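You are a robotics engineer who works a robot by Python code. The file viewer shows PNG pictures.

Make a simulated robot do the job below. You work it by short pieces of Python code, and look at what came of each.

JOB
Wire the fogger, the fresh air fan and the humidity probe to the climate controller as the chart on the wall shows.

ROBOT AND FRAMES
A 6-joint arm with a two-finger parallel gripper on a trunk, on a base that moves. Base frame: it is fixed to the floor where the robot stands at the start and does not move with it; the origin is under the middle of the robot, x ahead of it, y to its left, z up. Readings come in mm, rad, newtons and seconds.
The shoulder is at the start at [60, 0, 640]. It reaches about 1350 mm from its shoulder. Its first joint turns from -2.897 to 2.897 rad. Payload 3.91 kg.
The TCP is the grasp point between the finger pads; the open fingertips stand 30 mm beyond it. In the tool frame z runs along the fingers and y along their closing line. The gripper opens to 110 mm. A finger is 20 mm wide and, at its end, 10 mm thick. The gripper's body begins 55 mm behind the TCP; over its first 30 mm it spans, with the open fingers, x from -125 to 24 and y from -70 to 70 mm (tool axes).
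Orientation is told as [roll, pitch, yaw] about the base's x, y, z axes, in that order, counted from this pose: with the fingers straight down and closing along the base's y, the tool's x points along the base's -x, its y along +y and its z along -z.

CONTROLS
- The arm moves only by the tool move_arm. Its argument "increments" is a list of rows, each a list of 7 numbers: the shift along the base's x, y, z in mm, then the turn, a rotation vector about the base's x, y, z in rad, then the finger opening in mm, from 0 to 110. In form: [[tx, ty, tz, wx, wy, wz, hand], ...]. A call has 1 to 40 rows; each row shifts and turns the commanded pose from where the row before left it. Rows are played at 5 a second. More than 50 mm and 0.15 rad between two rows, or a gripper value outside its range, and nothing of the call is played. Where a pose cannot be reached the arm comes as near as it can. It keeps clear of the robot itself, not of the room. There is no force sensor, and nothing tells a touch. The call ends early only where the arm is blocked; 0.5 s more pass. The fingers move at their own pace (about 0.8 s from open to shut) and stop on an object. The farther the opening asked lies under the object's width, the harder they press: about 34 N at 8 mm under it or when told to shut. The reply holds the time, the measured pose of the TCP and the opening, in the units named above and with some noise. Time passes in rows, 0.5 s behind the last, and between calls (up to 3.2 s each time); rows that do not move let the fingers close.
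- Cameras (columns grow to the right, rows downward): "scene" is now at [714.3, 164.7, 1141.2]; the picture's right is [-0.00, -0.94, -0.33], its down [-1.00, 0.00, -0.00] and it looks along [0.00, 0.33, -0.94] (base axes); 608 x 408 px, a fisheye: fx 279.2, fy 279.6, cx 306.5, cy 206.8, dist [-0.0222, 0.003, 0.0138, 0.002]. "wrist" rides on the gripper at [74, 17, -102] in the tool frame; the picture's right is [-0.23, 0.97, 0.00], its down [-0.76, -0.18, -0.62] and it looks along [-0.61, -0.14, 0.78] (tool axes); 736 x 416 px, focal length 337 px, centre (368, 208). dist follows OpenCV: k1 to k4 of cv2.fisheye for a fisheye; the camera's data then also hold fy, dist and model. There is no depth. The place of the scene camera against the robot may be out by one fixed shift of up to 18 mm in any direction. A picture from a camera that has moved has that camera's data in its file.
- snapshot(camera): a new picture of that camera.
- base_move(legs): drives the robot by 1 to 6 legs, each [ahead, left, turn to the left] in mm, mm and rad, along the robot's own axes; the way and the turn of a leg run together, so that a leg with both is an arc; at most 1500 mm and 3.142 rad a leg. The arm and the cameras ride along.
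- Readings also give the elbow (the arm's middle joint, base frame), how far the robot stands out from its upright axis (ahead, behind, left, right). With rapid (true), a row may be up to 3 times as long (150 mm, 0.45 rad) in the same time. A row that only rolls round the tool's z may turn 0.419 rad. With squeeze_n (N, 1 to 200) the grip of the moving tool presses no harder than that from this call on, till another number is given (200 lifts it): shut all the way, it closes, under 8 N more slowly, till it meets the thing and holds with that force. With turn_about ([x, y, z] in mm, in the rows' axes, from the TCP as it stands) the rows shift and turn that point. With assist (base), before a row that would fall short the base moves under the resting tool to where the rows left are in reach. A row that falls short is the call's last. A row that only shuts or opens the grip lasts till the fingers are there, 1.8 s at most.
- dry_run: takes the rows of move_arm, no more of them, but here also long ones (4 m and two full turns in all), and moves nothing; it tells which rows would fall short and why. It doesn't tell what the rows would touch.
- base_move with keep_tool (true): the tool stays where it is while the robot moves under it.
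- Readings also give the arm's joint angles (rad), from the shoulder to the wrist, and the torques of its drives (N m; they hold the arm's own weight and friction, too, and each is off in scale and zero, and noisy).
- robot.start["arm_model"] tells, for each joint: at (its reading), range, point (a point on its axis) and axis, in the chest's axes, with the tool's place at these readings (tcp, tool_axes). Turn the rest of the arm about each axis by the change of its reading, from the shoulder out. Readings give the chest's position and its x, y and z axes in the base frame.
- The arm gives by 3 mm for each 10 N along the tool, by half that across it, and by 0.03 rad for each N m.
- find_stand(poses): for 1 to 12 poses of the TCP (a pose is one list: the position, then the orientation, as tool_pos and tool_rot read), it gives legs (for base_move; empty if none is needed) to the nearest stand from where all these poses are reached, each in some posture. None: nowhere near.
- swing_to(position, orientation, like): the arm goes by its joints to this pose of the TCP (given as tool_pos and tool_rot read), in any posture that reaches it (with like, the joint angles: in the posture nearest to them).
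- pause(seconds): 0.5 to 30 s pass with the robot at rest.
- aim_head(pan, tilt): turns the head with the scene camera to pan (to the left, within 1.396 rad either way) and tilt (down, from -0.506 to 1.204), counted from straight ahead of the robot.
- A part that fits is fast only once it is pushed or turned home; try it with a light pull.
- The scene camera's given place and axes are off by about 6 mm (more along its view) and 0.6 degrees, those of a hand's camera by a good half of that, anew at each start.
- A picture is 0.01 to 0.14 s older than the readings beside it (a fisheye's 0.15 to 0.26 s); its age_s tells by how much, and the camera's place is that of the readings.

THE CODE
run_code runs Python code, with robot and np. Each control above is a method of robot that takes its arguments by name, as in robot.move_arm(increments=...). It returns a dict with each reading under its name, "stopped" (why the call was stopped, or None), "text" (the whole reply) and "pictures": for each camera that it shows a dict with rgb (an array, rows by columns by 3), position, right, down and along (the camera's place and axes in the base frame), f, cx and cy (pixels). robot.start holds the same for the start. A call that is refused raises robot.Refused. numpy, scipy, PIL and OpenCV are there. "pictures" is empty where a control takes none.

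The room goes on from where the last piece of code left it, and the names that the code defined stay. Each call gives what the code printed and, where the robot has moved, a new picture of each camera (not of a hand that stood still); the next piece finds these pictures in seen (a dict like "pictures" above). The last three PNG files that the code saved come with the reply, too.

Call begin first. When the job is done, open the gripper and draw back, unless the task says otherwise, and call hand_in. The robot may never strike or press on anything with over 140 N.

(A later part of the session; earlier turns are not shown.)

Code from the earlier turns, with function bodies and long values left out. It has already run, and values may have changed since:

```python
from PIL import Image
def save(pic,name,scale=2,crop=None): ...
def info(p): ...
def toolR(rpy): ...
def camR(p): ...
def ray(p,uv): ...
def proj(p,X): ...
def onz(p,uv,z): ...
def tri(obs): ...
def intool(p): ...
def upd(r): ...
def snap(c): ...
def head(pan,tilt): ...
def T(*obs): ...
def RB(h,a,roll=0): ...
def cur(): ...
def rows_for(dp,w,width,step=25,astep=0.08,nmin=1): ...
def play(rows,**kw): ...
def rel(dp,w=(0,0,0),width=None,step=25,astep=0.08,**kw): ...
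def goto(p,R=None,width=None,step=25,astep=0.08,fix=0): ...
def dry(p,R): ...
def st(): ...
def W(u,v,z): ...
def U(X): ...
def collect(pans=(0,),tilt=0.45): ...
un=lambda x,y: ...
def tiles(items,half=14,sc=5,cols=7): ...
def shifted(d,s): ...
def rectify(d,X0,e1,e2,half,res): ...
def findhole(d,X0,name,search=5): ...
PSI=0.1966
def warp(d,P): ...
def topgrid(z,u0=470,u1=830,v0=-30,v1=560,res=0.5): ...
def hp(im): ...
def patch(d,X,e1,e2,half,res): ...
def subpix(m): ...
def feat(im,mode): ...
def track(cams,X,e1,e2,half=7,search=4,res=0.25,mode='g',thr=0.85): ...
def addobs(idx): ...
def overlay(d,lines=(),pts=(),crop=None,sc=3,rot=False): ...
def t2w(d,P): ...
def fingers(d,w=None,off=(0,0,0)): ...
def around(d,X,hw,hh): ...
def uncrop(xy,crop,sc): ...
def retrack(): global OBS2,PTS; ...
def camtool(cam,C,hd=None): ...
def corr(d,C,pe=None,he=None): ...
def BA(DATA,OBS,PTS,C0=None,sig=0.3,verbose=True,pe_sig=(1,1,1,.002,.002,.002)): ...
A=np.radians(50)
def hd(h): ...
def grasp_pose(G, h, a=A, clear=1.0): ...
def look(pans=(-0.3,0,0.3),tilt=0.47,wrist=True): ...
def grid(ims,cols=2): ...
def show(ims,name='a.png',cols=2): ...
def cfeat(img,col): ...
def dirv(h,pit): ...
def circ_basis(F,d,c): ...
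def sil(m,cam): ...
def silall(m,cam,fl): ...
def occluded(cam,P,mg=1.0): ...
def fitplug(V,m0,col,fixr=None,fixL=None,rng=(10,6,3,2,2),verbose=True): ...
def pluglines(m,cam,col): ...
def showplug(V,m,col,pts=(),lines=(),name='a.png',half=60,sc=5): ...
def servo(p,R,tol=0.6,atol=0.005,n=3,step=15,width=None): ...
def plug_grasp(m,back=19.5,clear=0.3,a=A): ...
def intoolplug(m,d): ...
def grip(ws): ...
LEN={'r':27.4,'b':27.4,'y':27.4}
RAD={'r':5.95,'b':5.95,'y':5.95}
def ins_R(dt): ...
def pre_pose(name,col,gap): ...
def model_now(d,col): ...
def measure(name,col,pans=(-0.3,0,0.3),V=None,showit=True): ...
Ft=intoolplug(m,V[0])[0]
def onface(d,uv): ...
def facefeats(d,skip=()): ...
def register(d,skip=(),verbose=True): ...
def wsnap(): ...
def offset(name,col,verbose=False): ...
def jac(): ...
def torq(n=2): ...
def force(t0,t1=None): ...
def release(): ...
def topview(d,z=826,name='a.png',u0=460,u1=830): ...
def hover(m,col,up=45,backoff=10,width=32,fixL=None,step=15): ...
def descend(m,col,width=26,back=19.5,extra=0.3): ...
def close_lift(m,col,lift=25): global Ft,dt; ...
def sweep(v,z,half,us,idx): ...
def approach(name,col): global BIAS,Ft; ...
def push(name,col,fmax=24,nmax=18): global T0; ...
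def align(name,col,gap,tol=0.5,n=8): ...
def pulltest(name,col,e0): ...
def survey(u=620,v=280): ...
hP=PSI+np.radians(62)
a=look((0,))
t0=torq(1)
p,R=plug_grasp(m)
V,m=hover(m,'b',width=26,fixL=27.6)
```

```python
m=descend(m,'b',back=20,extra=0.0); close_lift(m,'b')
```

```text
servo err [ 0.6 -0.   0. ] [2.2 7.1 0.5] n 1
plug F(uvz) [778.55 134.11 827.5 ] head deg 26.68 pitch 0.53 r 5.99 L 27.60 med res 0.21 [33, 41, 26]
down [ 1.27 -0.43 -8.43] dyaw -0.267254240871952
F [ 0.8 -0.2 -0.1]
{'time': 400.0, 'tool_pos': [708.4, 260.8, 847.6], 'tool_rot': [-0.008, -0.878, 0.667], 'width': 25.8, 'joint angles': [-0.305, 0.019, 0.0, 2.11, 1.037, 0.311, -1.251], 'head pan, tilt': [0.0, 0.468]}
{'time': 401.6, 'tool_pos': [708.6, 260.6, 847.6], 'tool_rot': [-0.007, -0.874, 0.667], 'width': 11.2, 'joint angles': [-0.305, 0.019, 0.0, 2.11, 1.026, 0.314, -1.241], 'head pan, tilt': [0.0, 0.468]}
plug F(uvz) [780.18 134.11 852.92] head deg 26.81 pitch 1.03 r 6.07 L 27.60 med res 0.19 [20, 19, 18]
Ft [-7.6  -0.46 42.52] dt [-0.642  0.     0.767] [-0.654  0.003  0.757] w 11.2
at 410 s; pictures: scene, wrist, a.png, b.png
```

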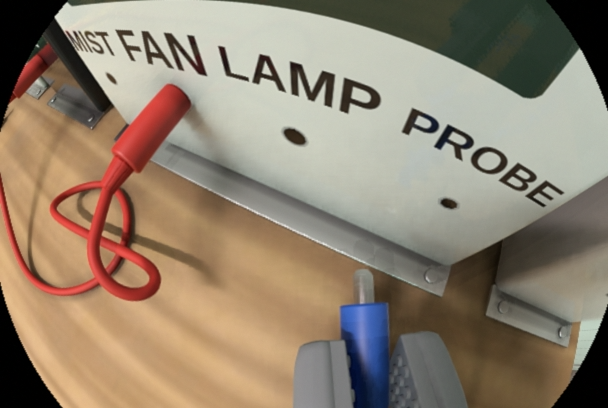

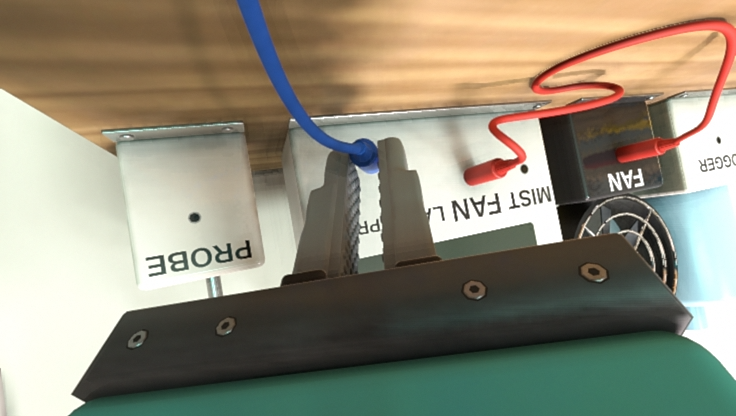

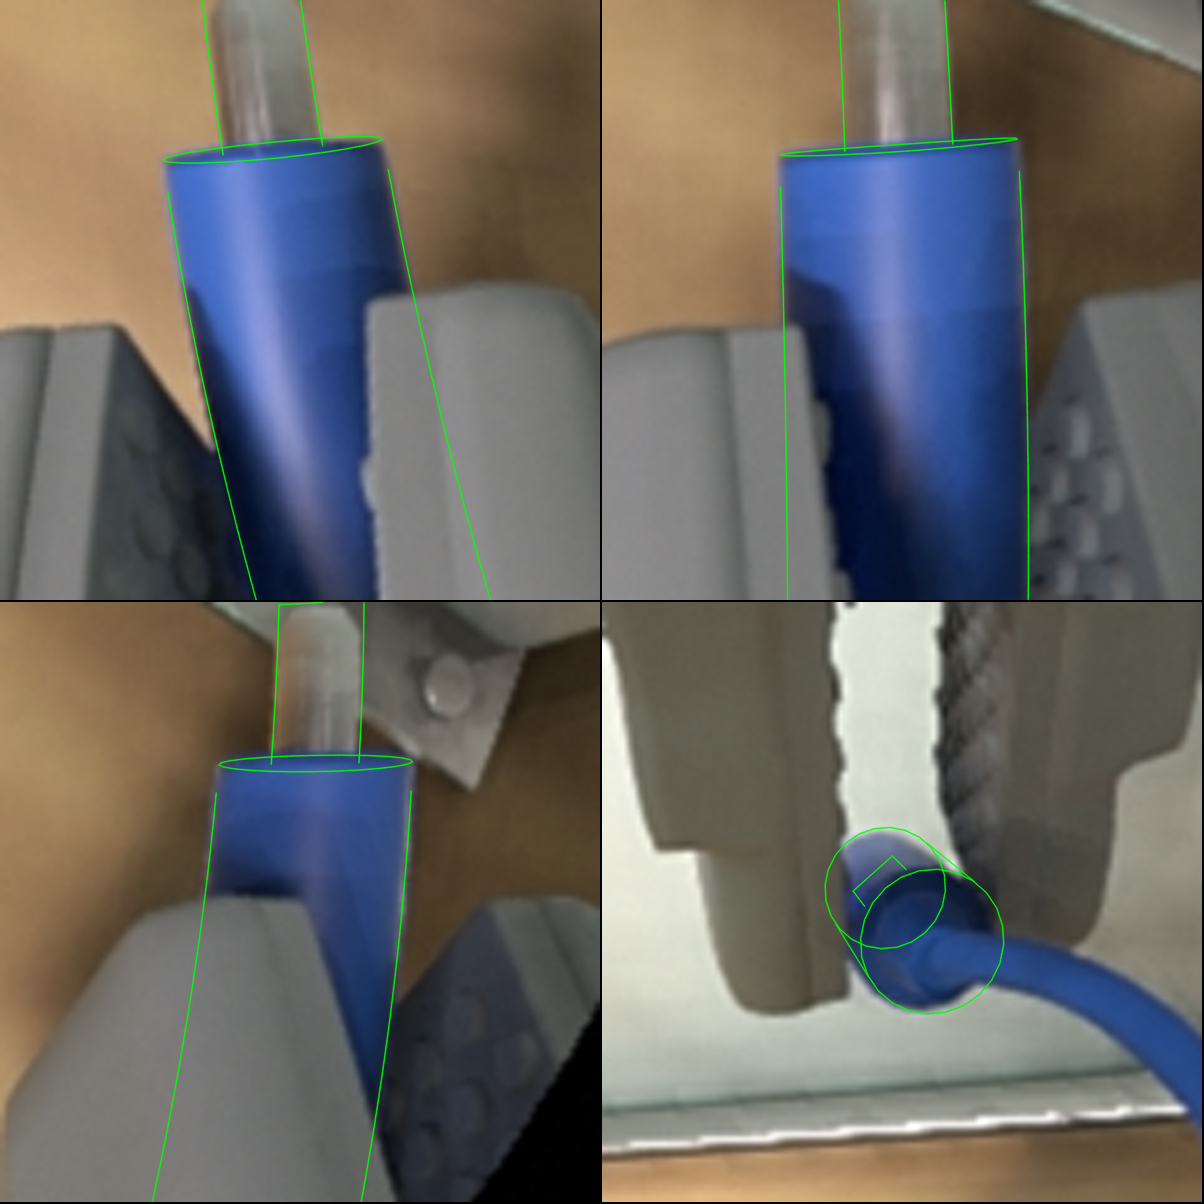

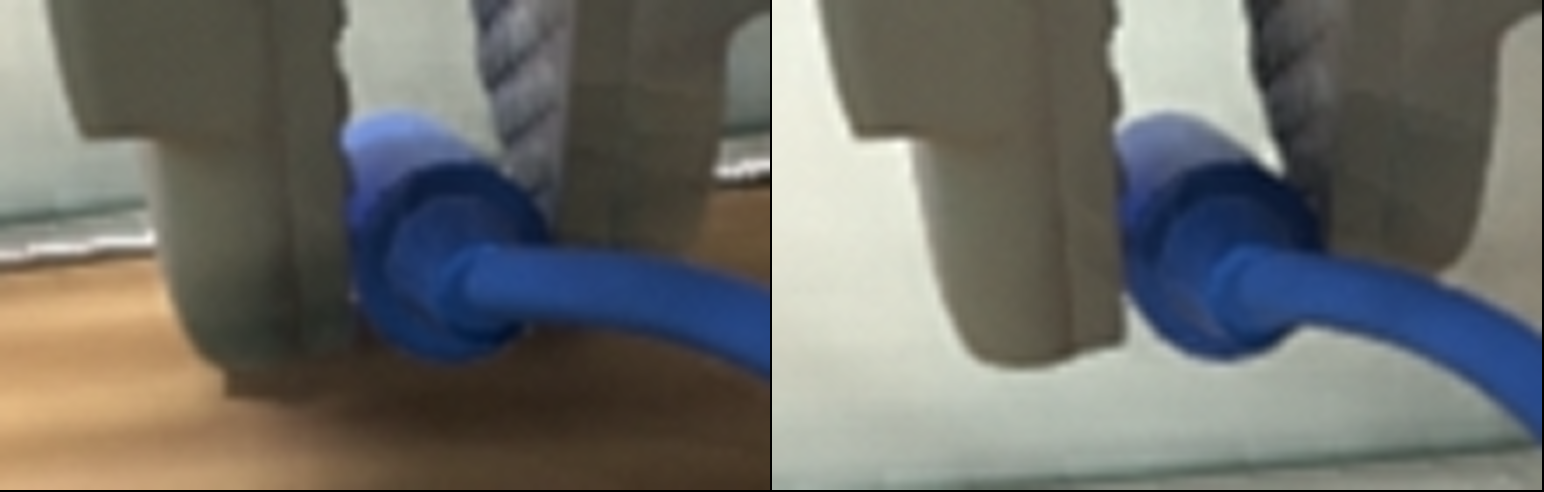

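```python
rel(W(-35,0,50),step=12)
goto(W(670,200,960),RB(PSI+0.25,A),step=15)
goto(W(670,330,980),RB(PSI,A),step=15)
goto(W(675,262,915),RB(PSI,A),step=12)
a=snap('scene'); Image.fromarray(a['rgb']).save('b.png')
V,m,e,ew=approach('cMIST','b')
```

```text
servo err [ 0.2 -0.8  0.4] [-1.3  2.  -0.9] n 1
{'time': 424.3, 'tool_pos': [672.9, 396.5, 884.6], 'tool_rot': [0.002, -0.876, 0.196], 'width': 11.2, 'joint angles': [-0.674, 0.051, 0.0, 1.998, -0.953, 0.447, 1.222], 'head pan, tilt': [0.0, 0.468]}
plug F(uvz) [774.62 257.16 863.32] head deg -0.57 pitch -0.27 r 6.07 L 27.60 med res 0.28 [20, 20, 19]
hole [809.19 256.33 863.44] vs map [-0.37 -0.29 -0.07] [array([-0.2, -0.1]), array([0.4, 0.1]), array([-0.2,  0. ])] [0.97, 0.93, 0.97]
hole - tip (u,v,z) [25.07 -0.74  0.16]  expected head 0.06 pitch -0.11 F tool [-7.27 -0.14 42.52]
reg ['cLAMP', 'cPROBE', 'PROBE', 'f2', 'f3', 'f8', 'f9', 'f10', 'f11', 'f12', 'f13', 'f23'] res 0.09 [-0.08  0.01  0.15] [-1.6 -0.6 -1.2]
wrist-based [25.5  -0.47  0.03] head-based [25.07 -0.74  0.16]
at 430 s; pictures: scene, wrist, b.png, a.png
```

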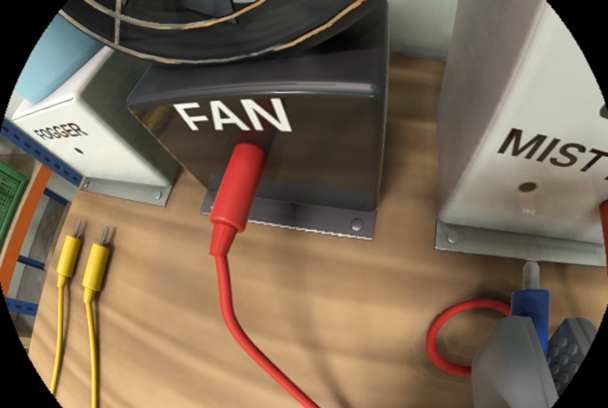

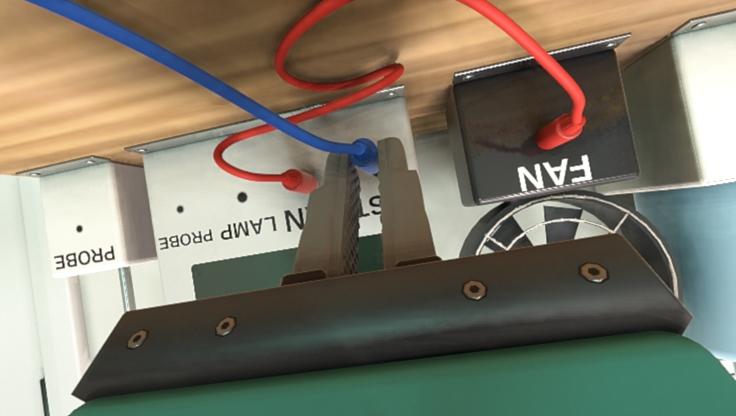

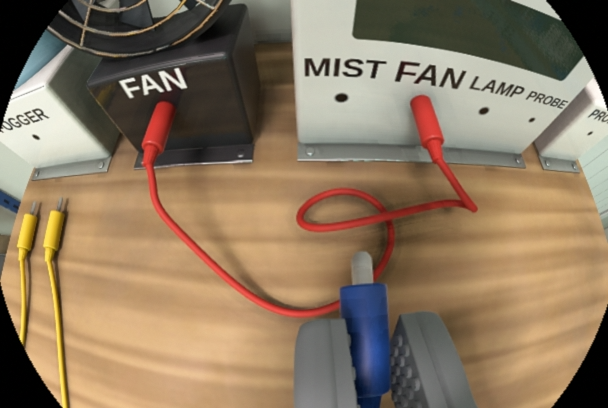

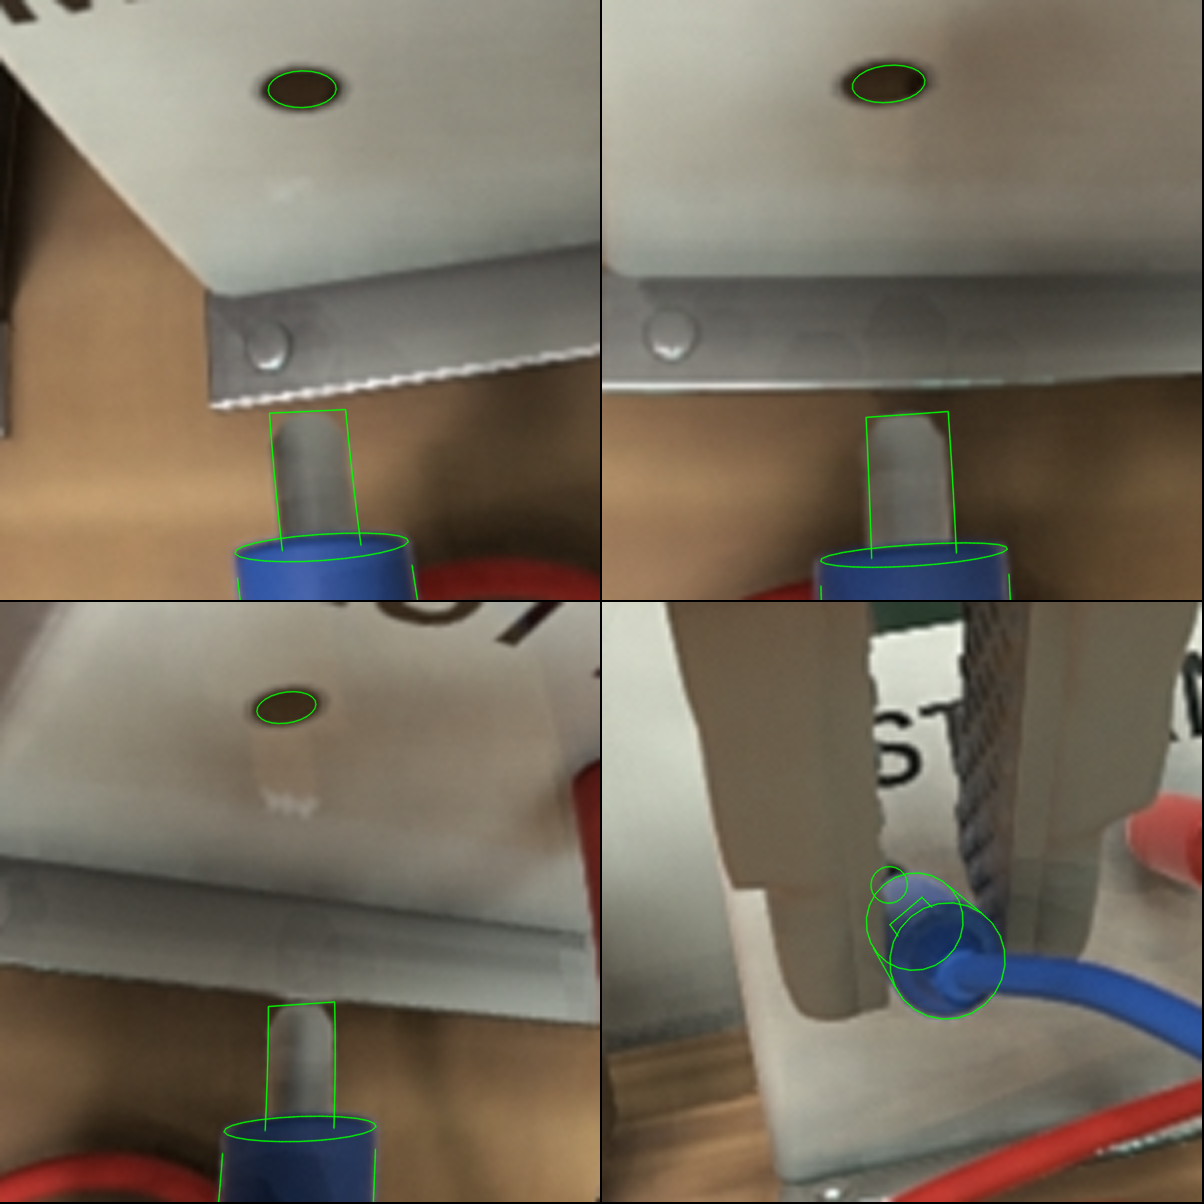

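```python
BIAS=np.array([0,-0.2,0.15])
head(0,0.47)
rel(W(ew[0]-5,ew[1],ew[2]),step=4)
e=align('cMIST','b',2.0)
if np.hypot(e[1],e[2])<0.6: e,F_=push('cMIST','b')
```

```text
e [ 4.   -0.64  1.27] axis deg [-0.04 -0.06] tq [0.26, -30.85, 0.01, -19.32, -0.33, -0.27, -0.03] w 11.2
  e [ 2.27 -0.8   0.28] axis deg [-0.04 -0.06] tq [0.74, -29.0, 0.18, -19.6, -0.27, -0.38, -0.03] w 11.2
  e [ 2.23 -0.44 -0.11] axis deg [-0.03 -0.05] tq [0.16, -29.45, 0.82, -19.44, -0.45, -0.29, -0.02] w 11.2
  e [0.12 0.45 0.08] axis deg [ 0.1 -0. ] tq [2.39, -29.64, 1.42, -18.61, -0.35, -0.01, 0.05] w 11.1
   cmd 2 F [-0.2 -1.4 -0.5]
  e [-1.45  0.41  0.1 ] axis deg [ 0.1 -0. ] tq [2.4, -28.8, 0.7, -19.04, -0.46, -0.25, -0.07] w 11.2
   cmd 4 F [ 1.9 -0.7 -0.9]
  e [-2.43  0.4   0.08] axis deg [ 0.1  -0.07] tq [2.3, -29.06, -0.31, -21.0, -0.75, -0.3, 0.07] w 11.2
   cmd 6 F [ 4.  -1.2  0.6]
  e [-3.78  0.42  0.08] axis deg [ 0.15 -0.08] tq [3.88, -26.99, -0.28, -20.62, -0.71, -0.49, 0.05] w 11.2
   cmd 8 F [ 7.6 -0.9 -1.6]
  e [-4.73  0.4   0.1 ] axis deg [ 0.13 -0.28] tq [3.87, -26.28, -0.02, -21.91, -0.85, -0.67, -0.08] w 11.2
   cmd 9.5 F [10.  -0.6 -1.3]
  e [-4.78  0.39  0.1 ] axis deg [ 0.13 -0.29] tq [3.72, -26.35, -0.08, -21.61, -0.78, -0.52, 0.02] w 11.2
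   cmd 11.0 F [ 9.  -0.9 -1.4]
  e [-7.11  0.36  0.11] axis deg [ 0.11 -0.07] tq [3.59, -27.23, 0.95, -20.61, -0.82, -0.62, 0.04] w 11.2
   cmd 12.5 F [ 7.8 -0.5 -1.3]
  e [-8.17  0.36  0.13] axis deg [ 0.25 -0.12] tq [5.62, -27.24, 0.8, -21.06, -0.8, -0.24, 0.02] w 11.2
   cmd 14.0 F [ 8.6 -2.4 -1.2]
  e [-9.36  0.36  0.19] axis deg [ 0.1  -0.33] tq [4.19, -26.31, 0.54, -22.49, -0.91, -0.58, -0.04] w 11.2
   cmd 15.5 F [10.5 -1.2 -0.9]
  e [-9.39  0.37  0.19] axis deg [ 0.18 -0.32] tq [6.29, -26.69, 0.91, -22.13, -1.02, -0.49, -0.03] w 11.1
   cmd 17.0 F [11.8 -2.3 -1.1]
  e [-9.4   0.33  0.2 ] axis deg [ 0.07 -0.38] tq [5.82, -25.5, 1.14, -23.59, -1.33, -0.9, -0.02] w 11.2
   cmd 18.5 F [15.7 -1.4 -1. ]
home
at 449 s; pictures: scene, wrist, a.png
```

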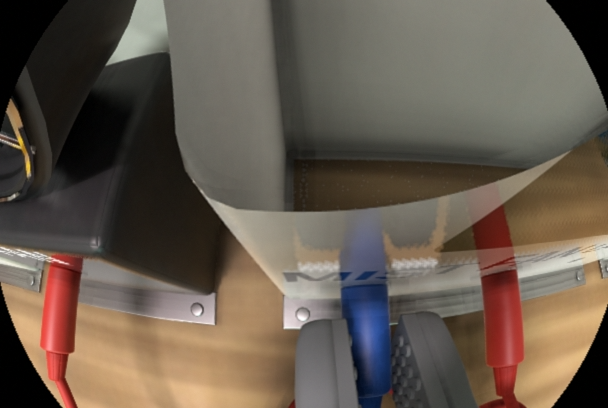

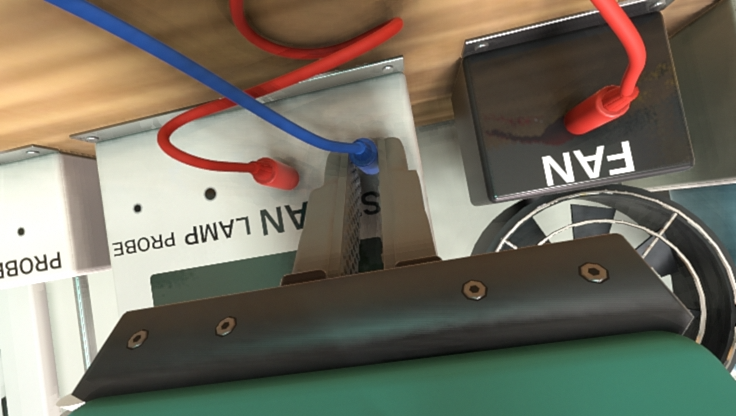

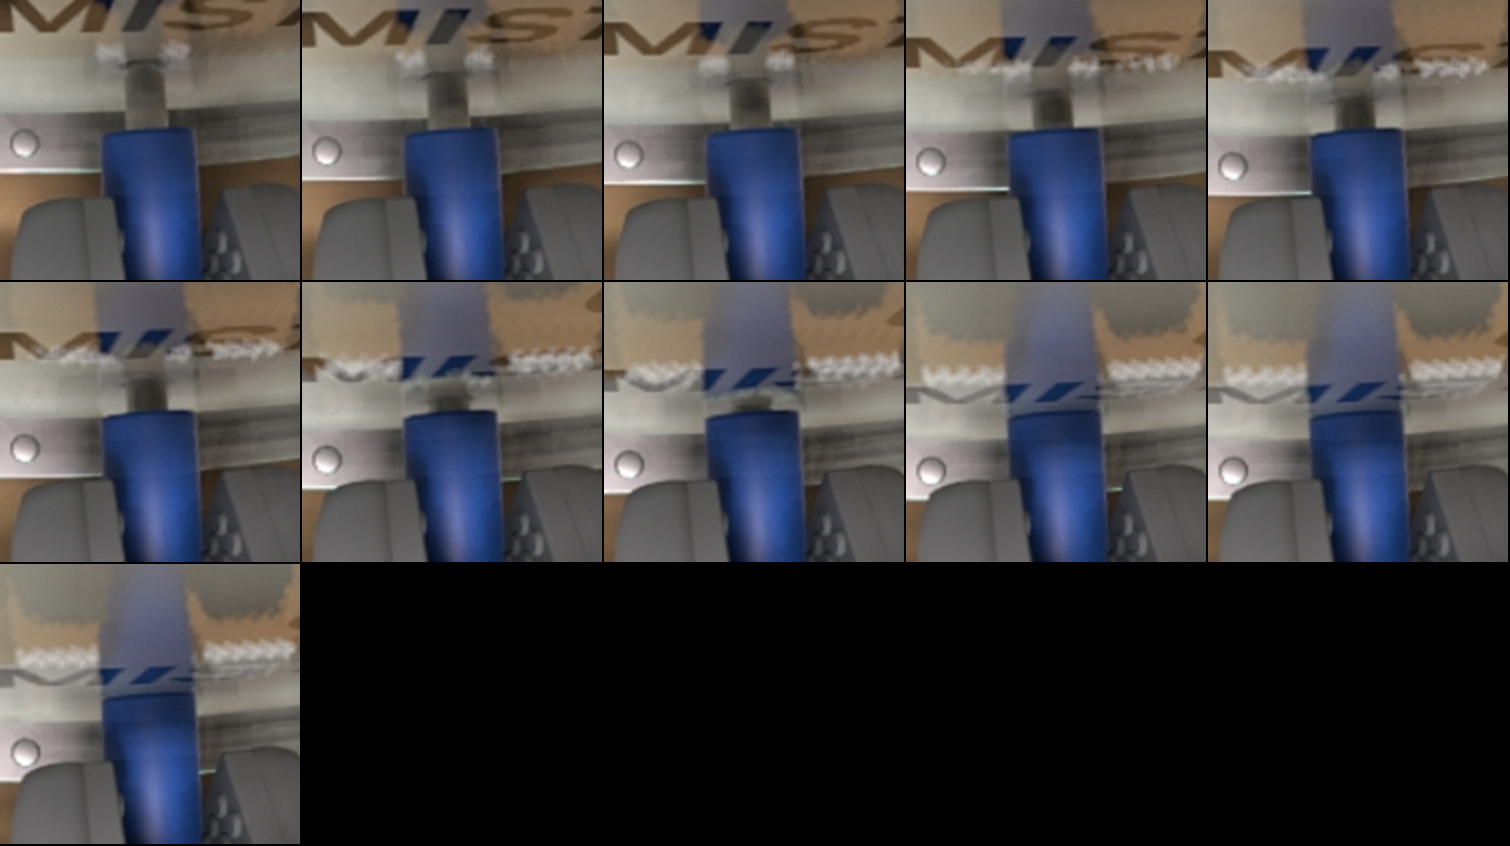

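```python
if pulltest('cMIST','b',e[0]):
    release(); V=survey(600,280)
```

```text
e [-9.4   0.33  0.17] axis deg [0.16 0.05] tq [2.05, -28.15, 0.03, -18.58, -0.56, 0.01, 0.08] w 11.2
   F [ 2.5 -1.7 -1.3]
  e [-9.39  0.33  0.14] axis deg [0.12 0.34] tq [0.92, -28.95, 0.57, -17.1, -0.07, 0.37, 0.04] w 11.2
   F [-4.4 -1.2 -1.4]
  e [-9.41  0.36  0.24] axis deg [ 0.05 -0.45] tq [6.39, -27.71, 1.53, -21.84, -0.85, 0.03, -0.09] w 11.1
   F [ 8.6 -3.8 -0.3]
at 468 s; pictures: scene, wrist, a.png
```

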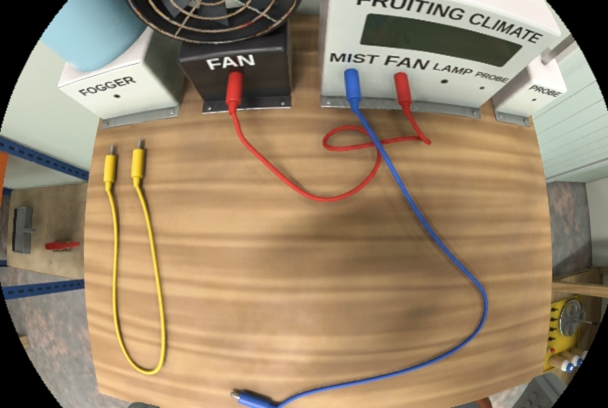

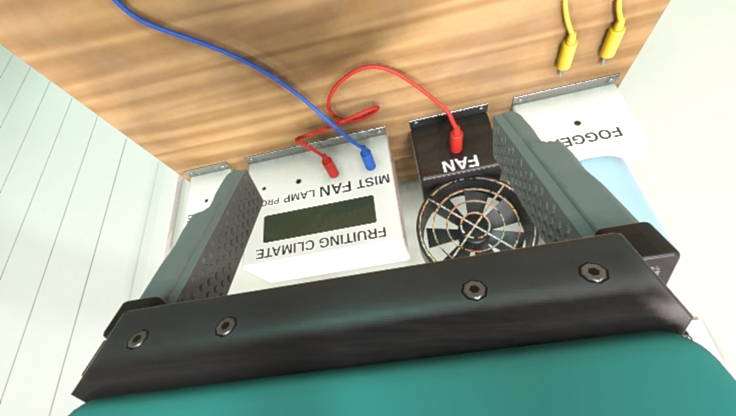

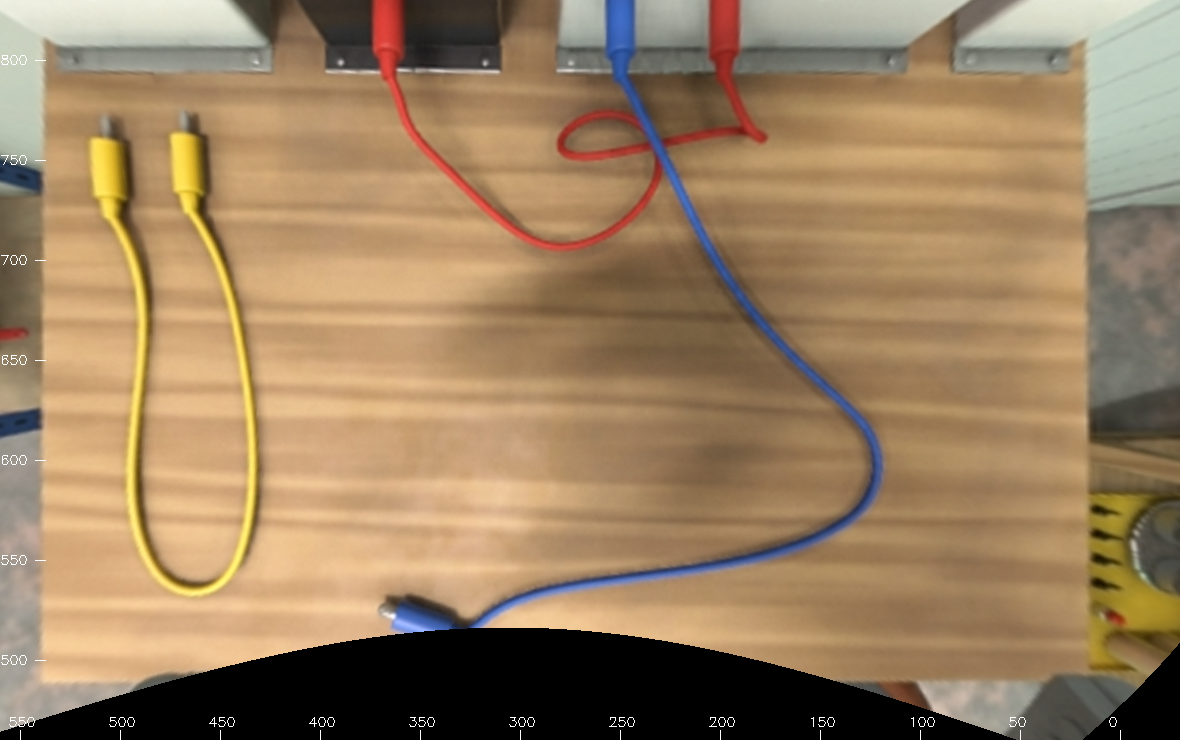

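```python
head(0,0.47)
m=np.r_[W(524,361,826.0),PSI+np.radians(70),0,6.0,27.6]
p,R=plug_grasp(m); print(dry(p,R)); goto(p+[0,0,100]-10*hd(m[3]),R,step=20,width=30); st()
V,m=hover(m,'b',width=30,fixL=27.6); st()
```

```text
every row is in reach
{'time': 473.2, 'tool_pos': [437.3, 408.5, 947.3], 'tool_rot': [-0.002, -0.877, 1.422], 'width': 30.3, 'joint angles': [-0.623, -0.243, 0.0, 2.169, 0.929, 0.756, -1.353], 'head pan, tilt': [0.002, 0.468]}
plug F(uvz) [525.24 360.59 826.52] head deg 71.19 pitch -0.24 r 5.93 L 27.60 med res 0.09 [35, 41, 33]
{'time': 480.6, 'tool_pos': [433.1, 411.8, 890.1], 'tool_rot': [0.0, -0.876, 1.42], 'width': 30.3, 'joint angles': [-0.634, -0.209, 0.0, 2.25, 1.035, 0.684, -1.487], 'head pan, tilt': [0.3, 0.468]}
at 481 s; pictures: scene, wrist, a.png
```

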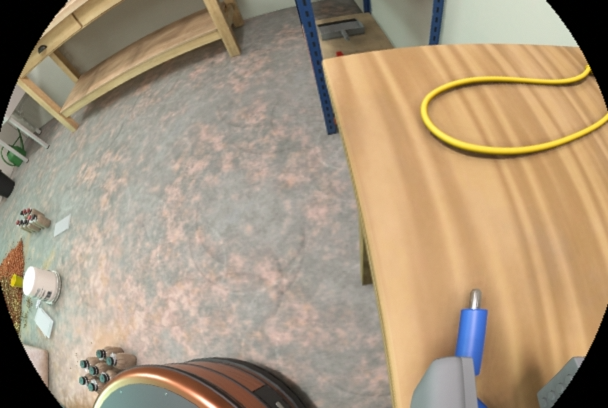

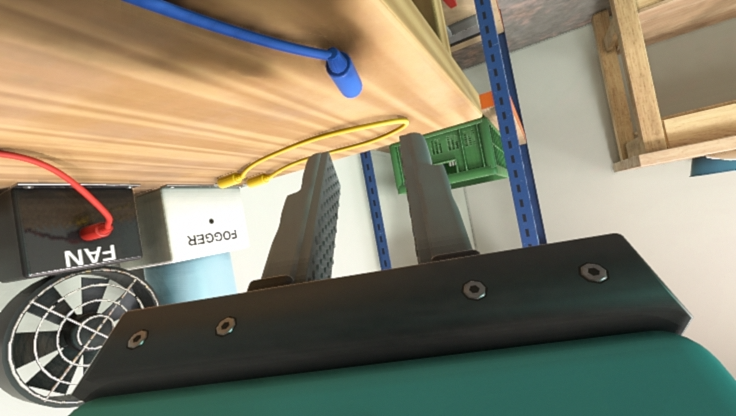

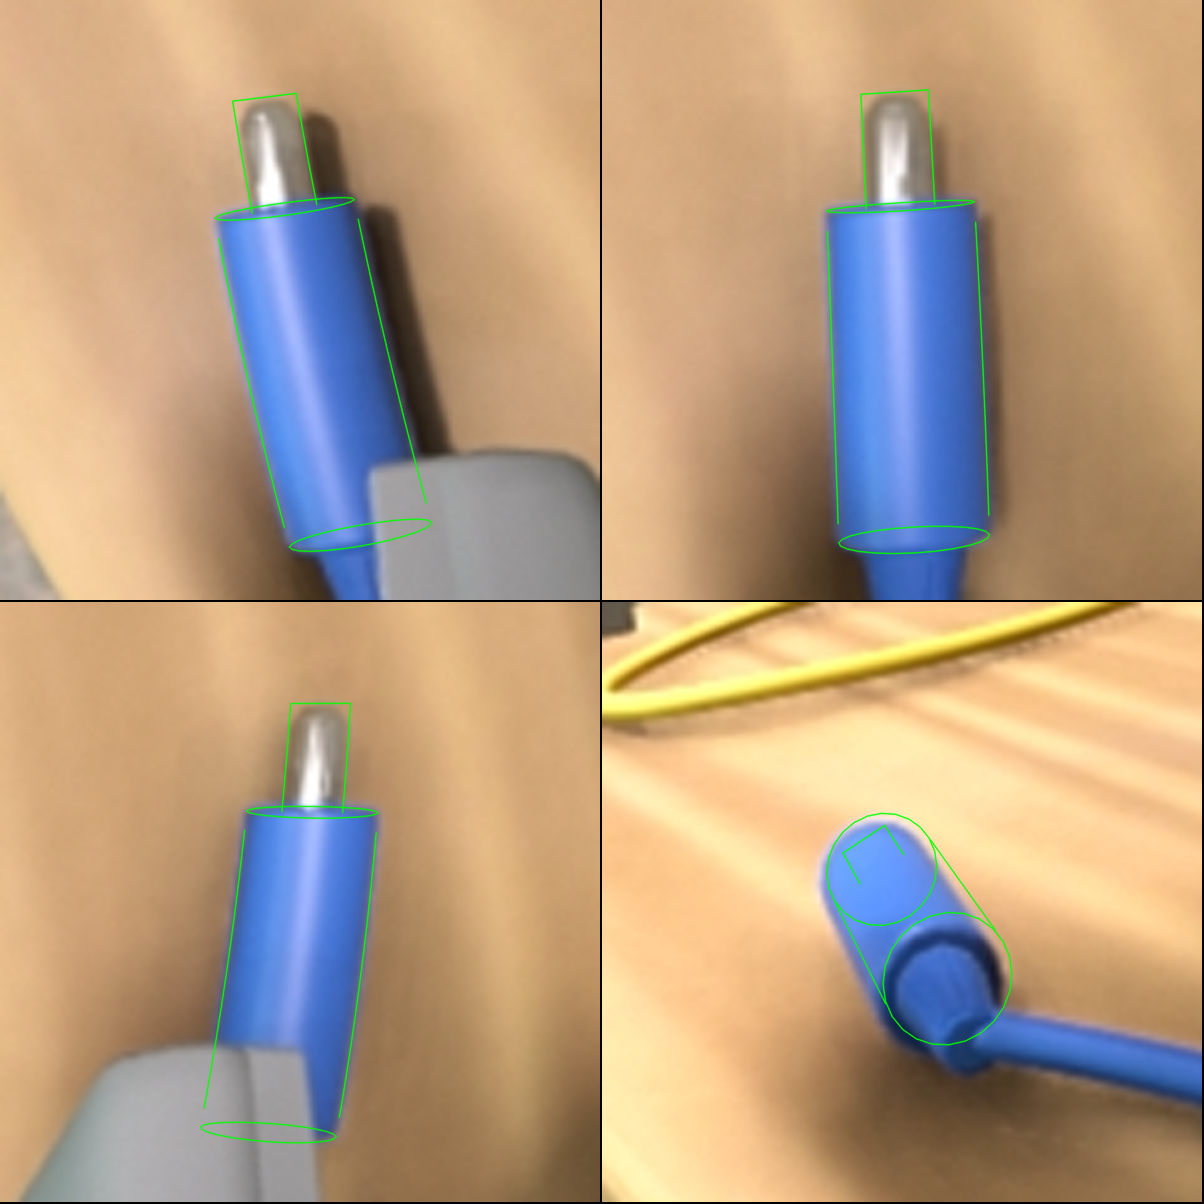

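```python
m=descend(m,'b',extra=0.2); close_lift(m,'b')
hP=PSI+np.radians(65); R=RB(hP,A); p=W(592,385,826.2)-R@Ft
goto(p+[0,0,30],R,step=12)
servo(p+[0,0,4],R,n=2,step=8); t0=torq(1)
rel(p+[0,0,0.3]-cur()[0],step=2); print(np.round(force(t0,torq(1)),1)); st()
grip([9,12,15,19,24,26]); upd(robot.pause(seconds=1)); rel([0,0,40],step=8)
V=survey(590,330)
```

```text
servo err [-0.7  0.3  0.2] [ 9.7 -4.6 -5.4] n 1
plug F(uvz) [526.01 360.24 825.81] head deg 70.95 pitch -1.30 r 6.03 L 27.60 med res 0.21 [28, 29, 24]
down [-0.07  0.04 -9.34] dyaw -0.46698911945425364
F [-0.1  1.5  0.1]
{'time': 491.3, 'tool_pos': [442.1, 420.6, 848.2], 'tool_rot': [-0.001, -0.863, 1.443], 'width': 26.0, 'joint angles': [-0.635, -0.148, 0.0, 2.278, 1.114, 0.661, -1.611], 'head pan, tilt': [0.0, 0.468]}
{'time': 492.9, 'tool_pos': [441.5, 419.5, 846.8], 'tool_rot': [0.003, -0.864, 1.439], 'width': 11.0, 'joint angles': [-0.634, -0.148, 0.0, 2.278, 1.115, 0.661, -1.613], 'head pan, tilt': [0.0, 0.468]}
plug F(uvz) [525.73 361.2  849.47] head deg 70.91 pitch -1.83 r 6.00 L 27.60 med res 0.12 [20, 13, 17]
Ft [-7.38 -0.78 41.32] dt [-0.649  0.     0.76 ] [-0.625 -0.01   0.781] w 11.0
servo err [ 0.6  1.8 -0.7] [ 2.8 -2.7 -2.5] n 1
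[ 0.2  1.  -0.6]
{'time': 509.0, 'tool_pos': [496.6, 458.3, 846.4], 'tool_rot': [0.002, -0.869, 1.332], 'width': 11.0, 'joint angles': [-0.654, -0.052, 0.0, 2.185, 1.124, 0.56, -1.536], 'head pan, tilt': [0.0, 0.468]}
at 521 s; pictures: scene, wrist, b.png, a.png
```

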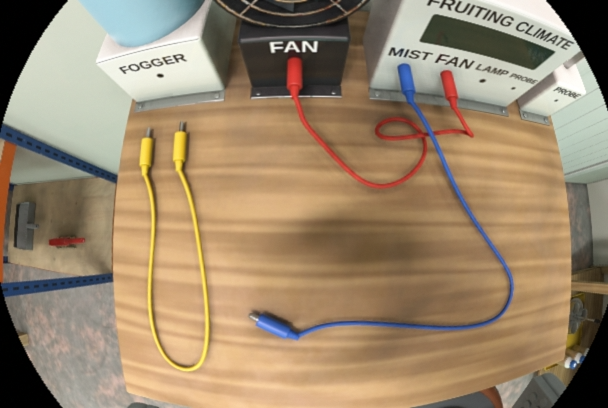

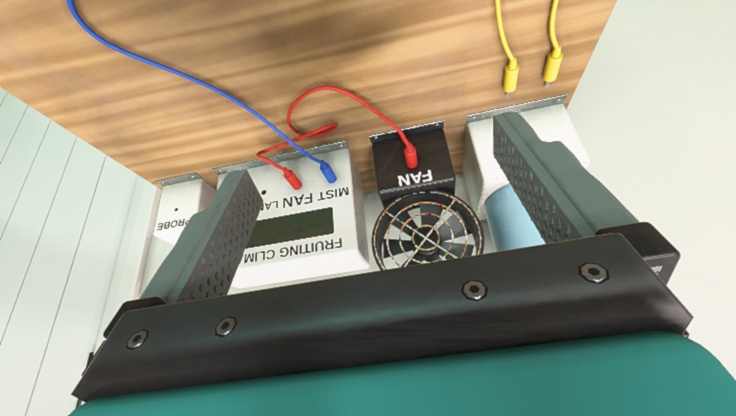

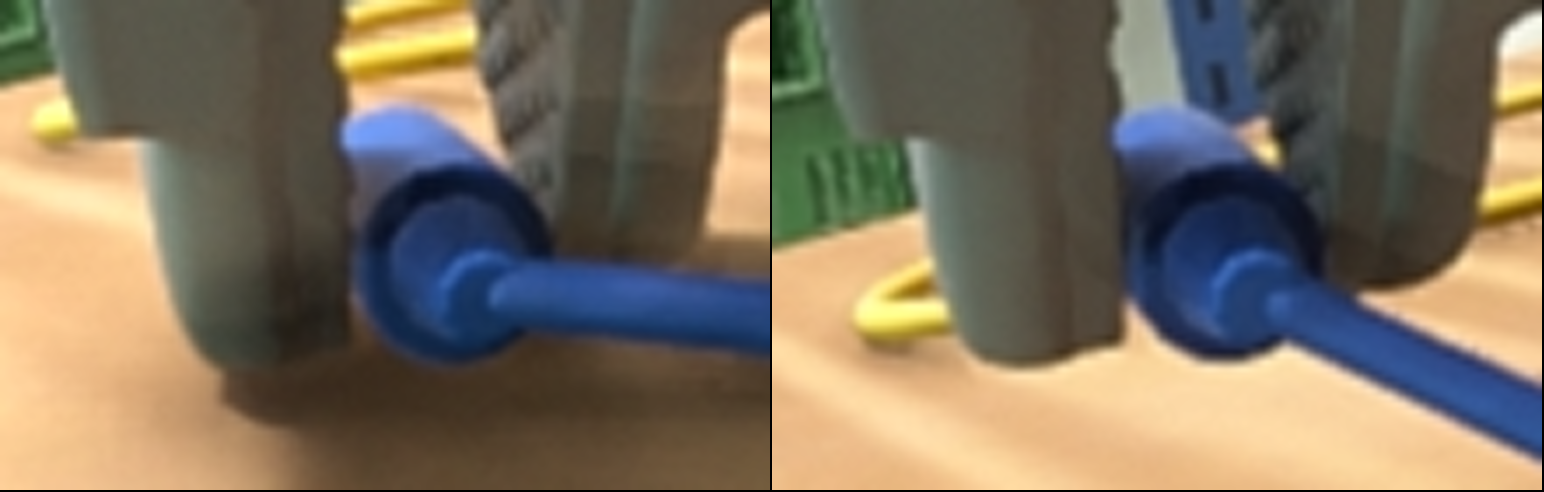

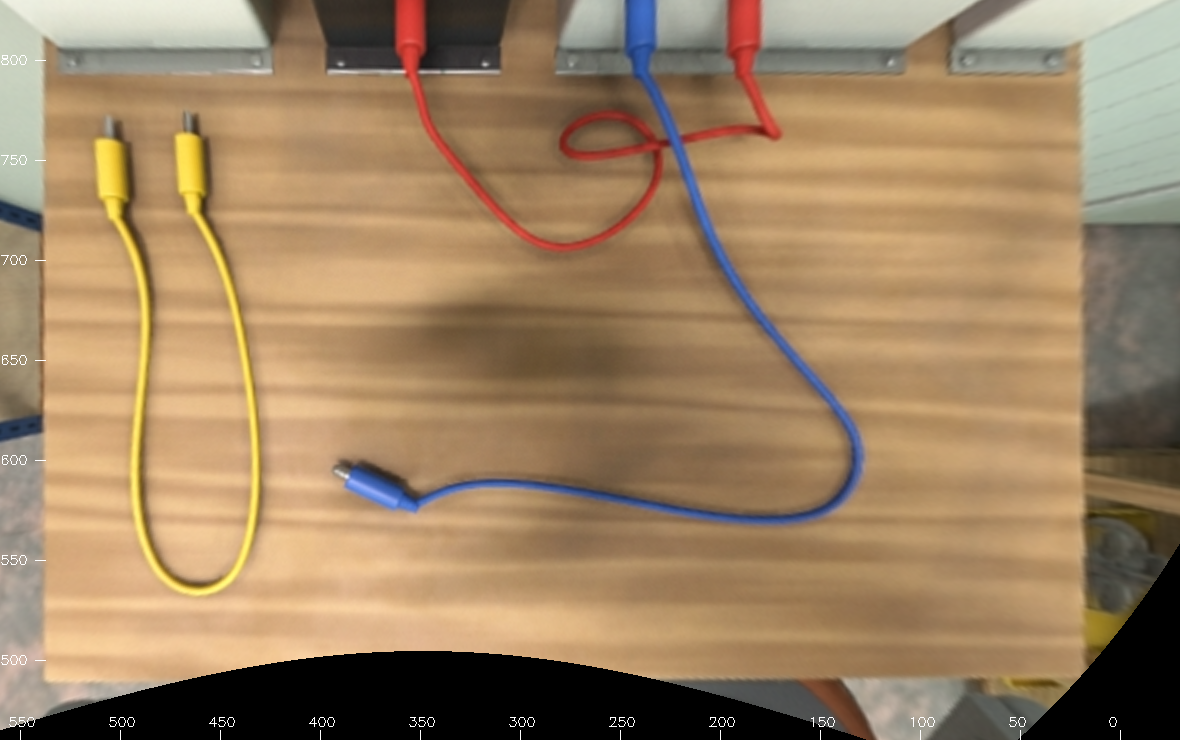

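```python
head(0,0.47)
m=np.r_[W(763,466,826.0),PSI+np.radians(2),0,6.0,29]
p,R=plug_grasp(m); print(dry(p,R)); goto(p+[0,0,100]-30*hd(m[3]),R,step=20,width=28); st()
V,m=hover(m,'y',width=28); st()
showplug(V,m,'y',half=75,sc=4)
```

```text
every row is in reach
{'time': 525.4, 'tool_pos': [592.6, 591.5, 947.0], 'tool_rot': [-0.003, -0.867, 0.237], 'width': 28.2, 'joint angles': [-0.972, 0.154, 0.0, 1.751, -0.887, 0.728, 1.269], 'head pan, tilt': [0.0, 0.468]}
plug F(uvz) [763.17 465.97 825.93] head deg 3.76 pitch 0.53 r 5.83 L 27.51 med res 0.10 [36, 41, 19]
{'time': 532.7, 'tool_pos': [613.1, 596.3, 890.3], 'tool_rot': [-0.003, -0.878, 0.227], 'width': 28.2, 'joint angles': [-0.953, 0.208, 0.0, 1.792, -0.986, 0.661, 1.388], 'head pan, tilt': [0.3, 0.468]}
at 533 s; pictures: scene, wrist, a.png
```

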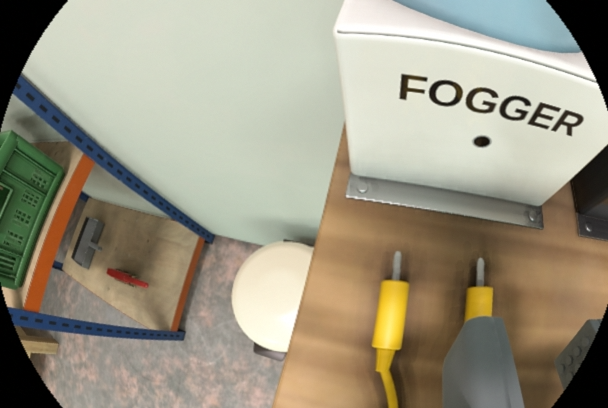

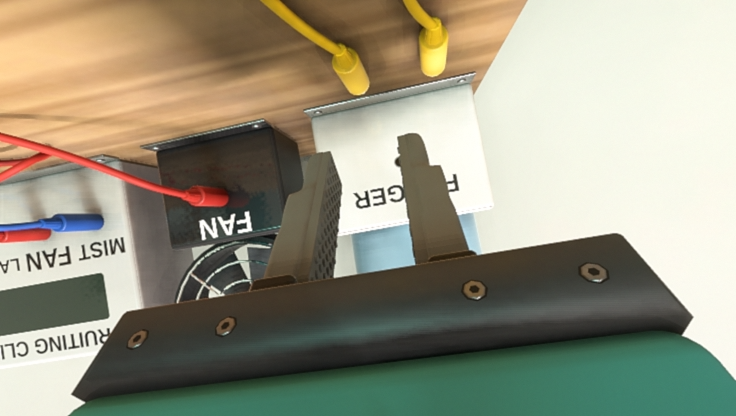

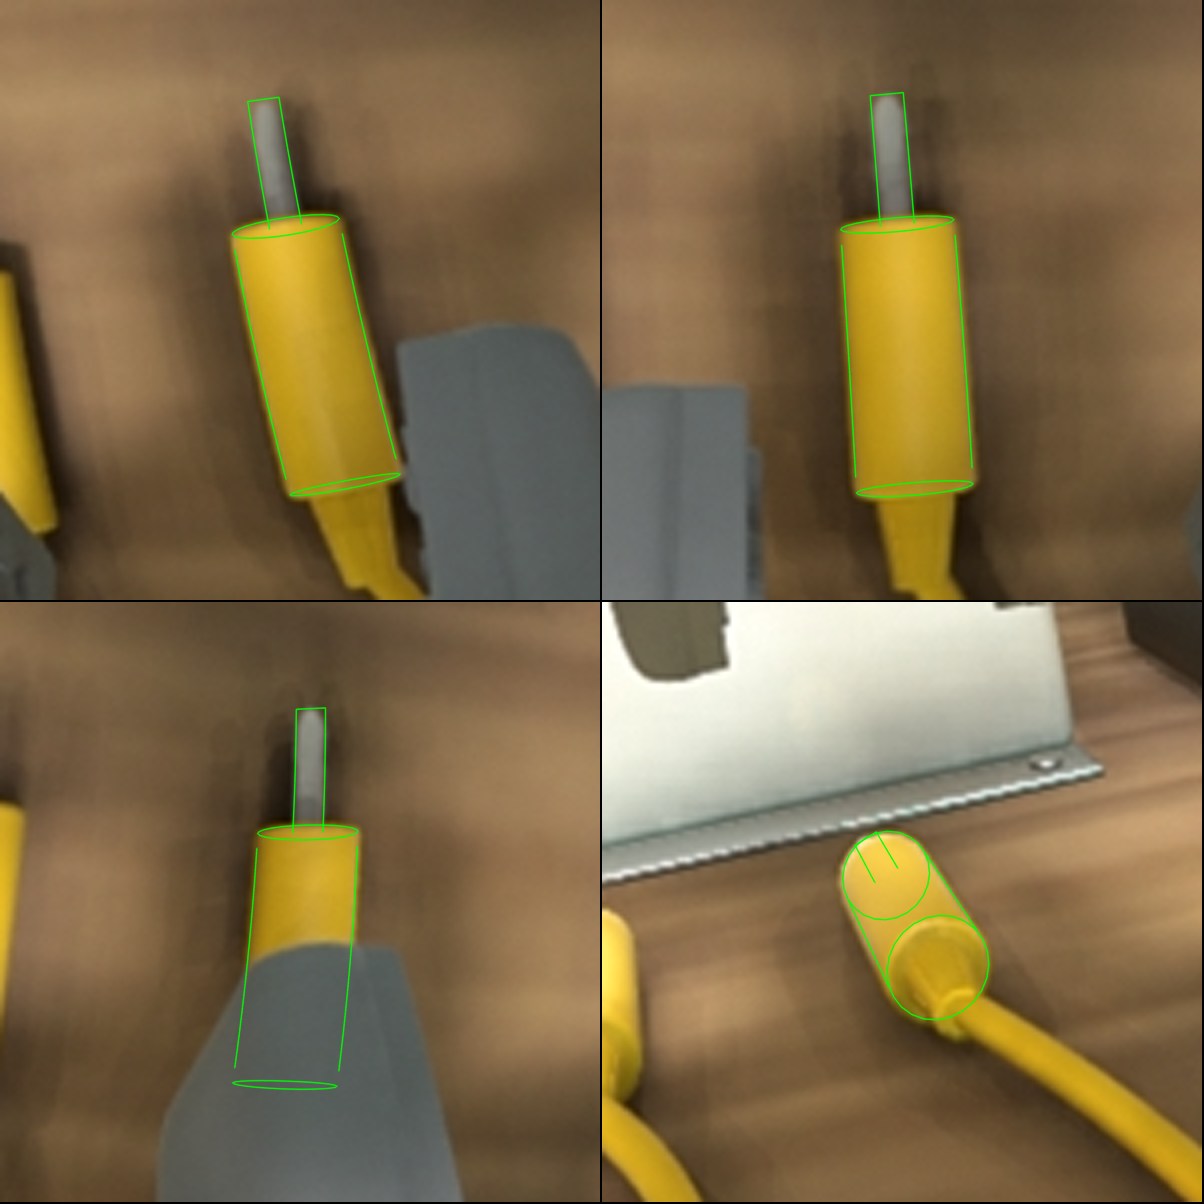

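```python
LEN['y']=27.5; RAD['y']=5.9
m=descend(m,'y',extra=0.3); close_lift(m,'y')
```

```text
servo err [ 0.7 -0.3  0.3] [-3.2 -0.9  0.3] n 1
plug F(uvz) [761.9  466.23 826.46] head deg 4.11 pitch -0.10 r 5.87 L 27.50 med res 0.20 [41, 41, 22]
down [-0.58 -0.28 -8.04] dyaw 0.5903762140608205
F [-1.4  0.2  1.3]
{'time': 543.1, 'tool_pos': [623.7, 594.9, 847.8], 'tool_rot': [0.004, -0.87, 0.259], 'width': 26.0, 'joint angles': [-0.935, 0.237, 0.0, 1.836, -1.052, 0.583, 1.447], 'head pan, tilt': [0.0, 0.468]}
{'time': 545.1, 'tool_pos': [623.8, 595.0, 847.8], 'tool_rot': [-0.001, -0.869, 0.268], 'width': 11.3, 'joint angles': [-0.934, 0.236, 0.0, 1.836, -1.045, 0.578, 1.433], 'head pan, tilt': [0.0, 0.468]}
plug F(uvz) [764.2  464.39 852.59] head deg 3.55 pitch -0.20 r 5.94 L 27.50 med res 0.18 [17, 20, 19]
Ft [-7.25 -0.16 41.42] dt [-0.646  0.     0.764] [-0.643 -0.009  0.766] w 11.3
at 554 s; pictures: scene, wrist, a.png, b.png
```

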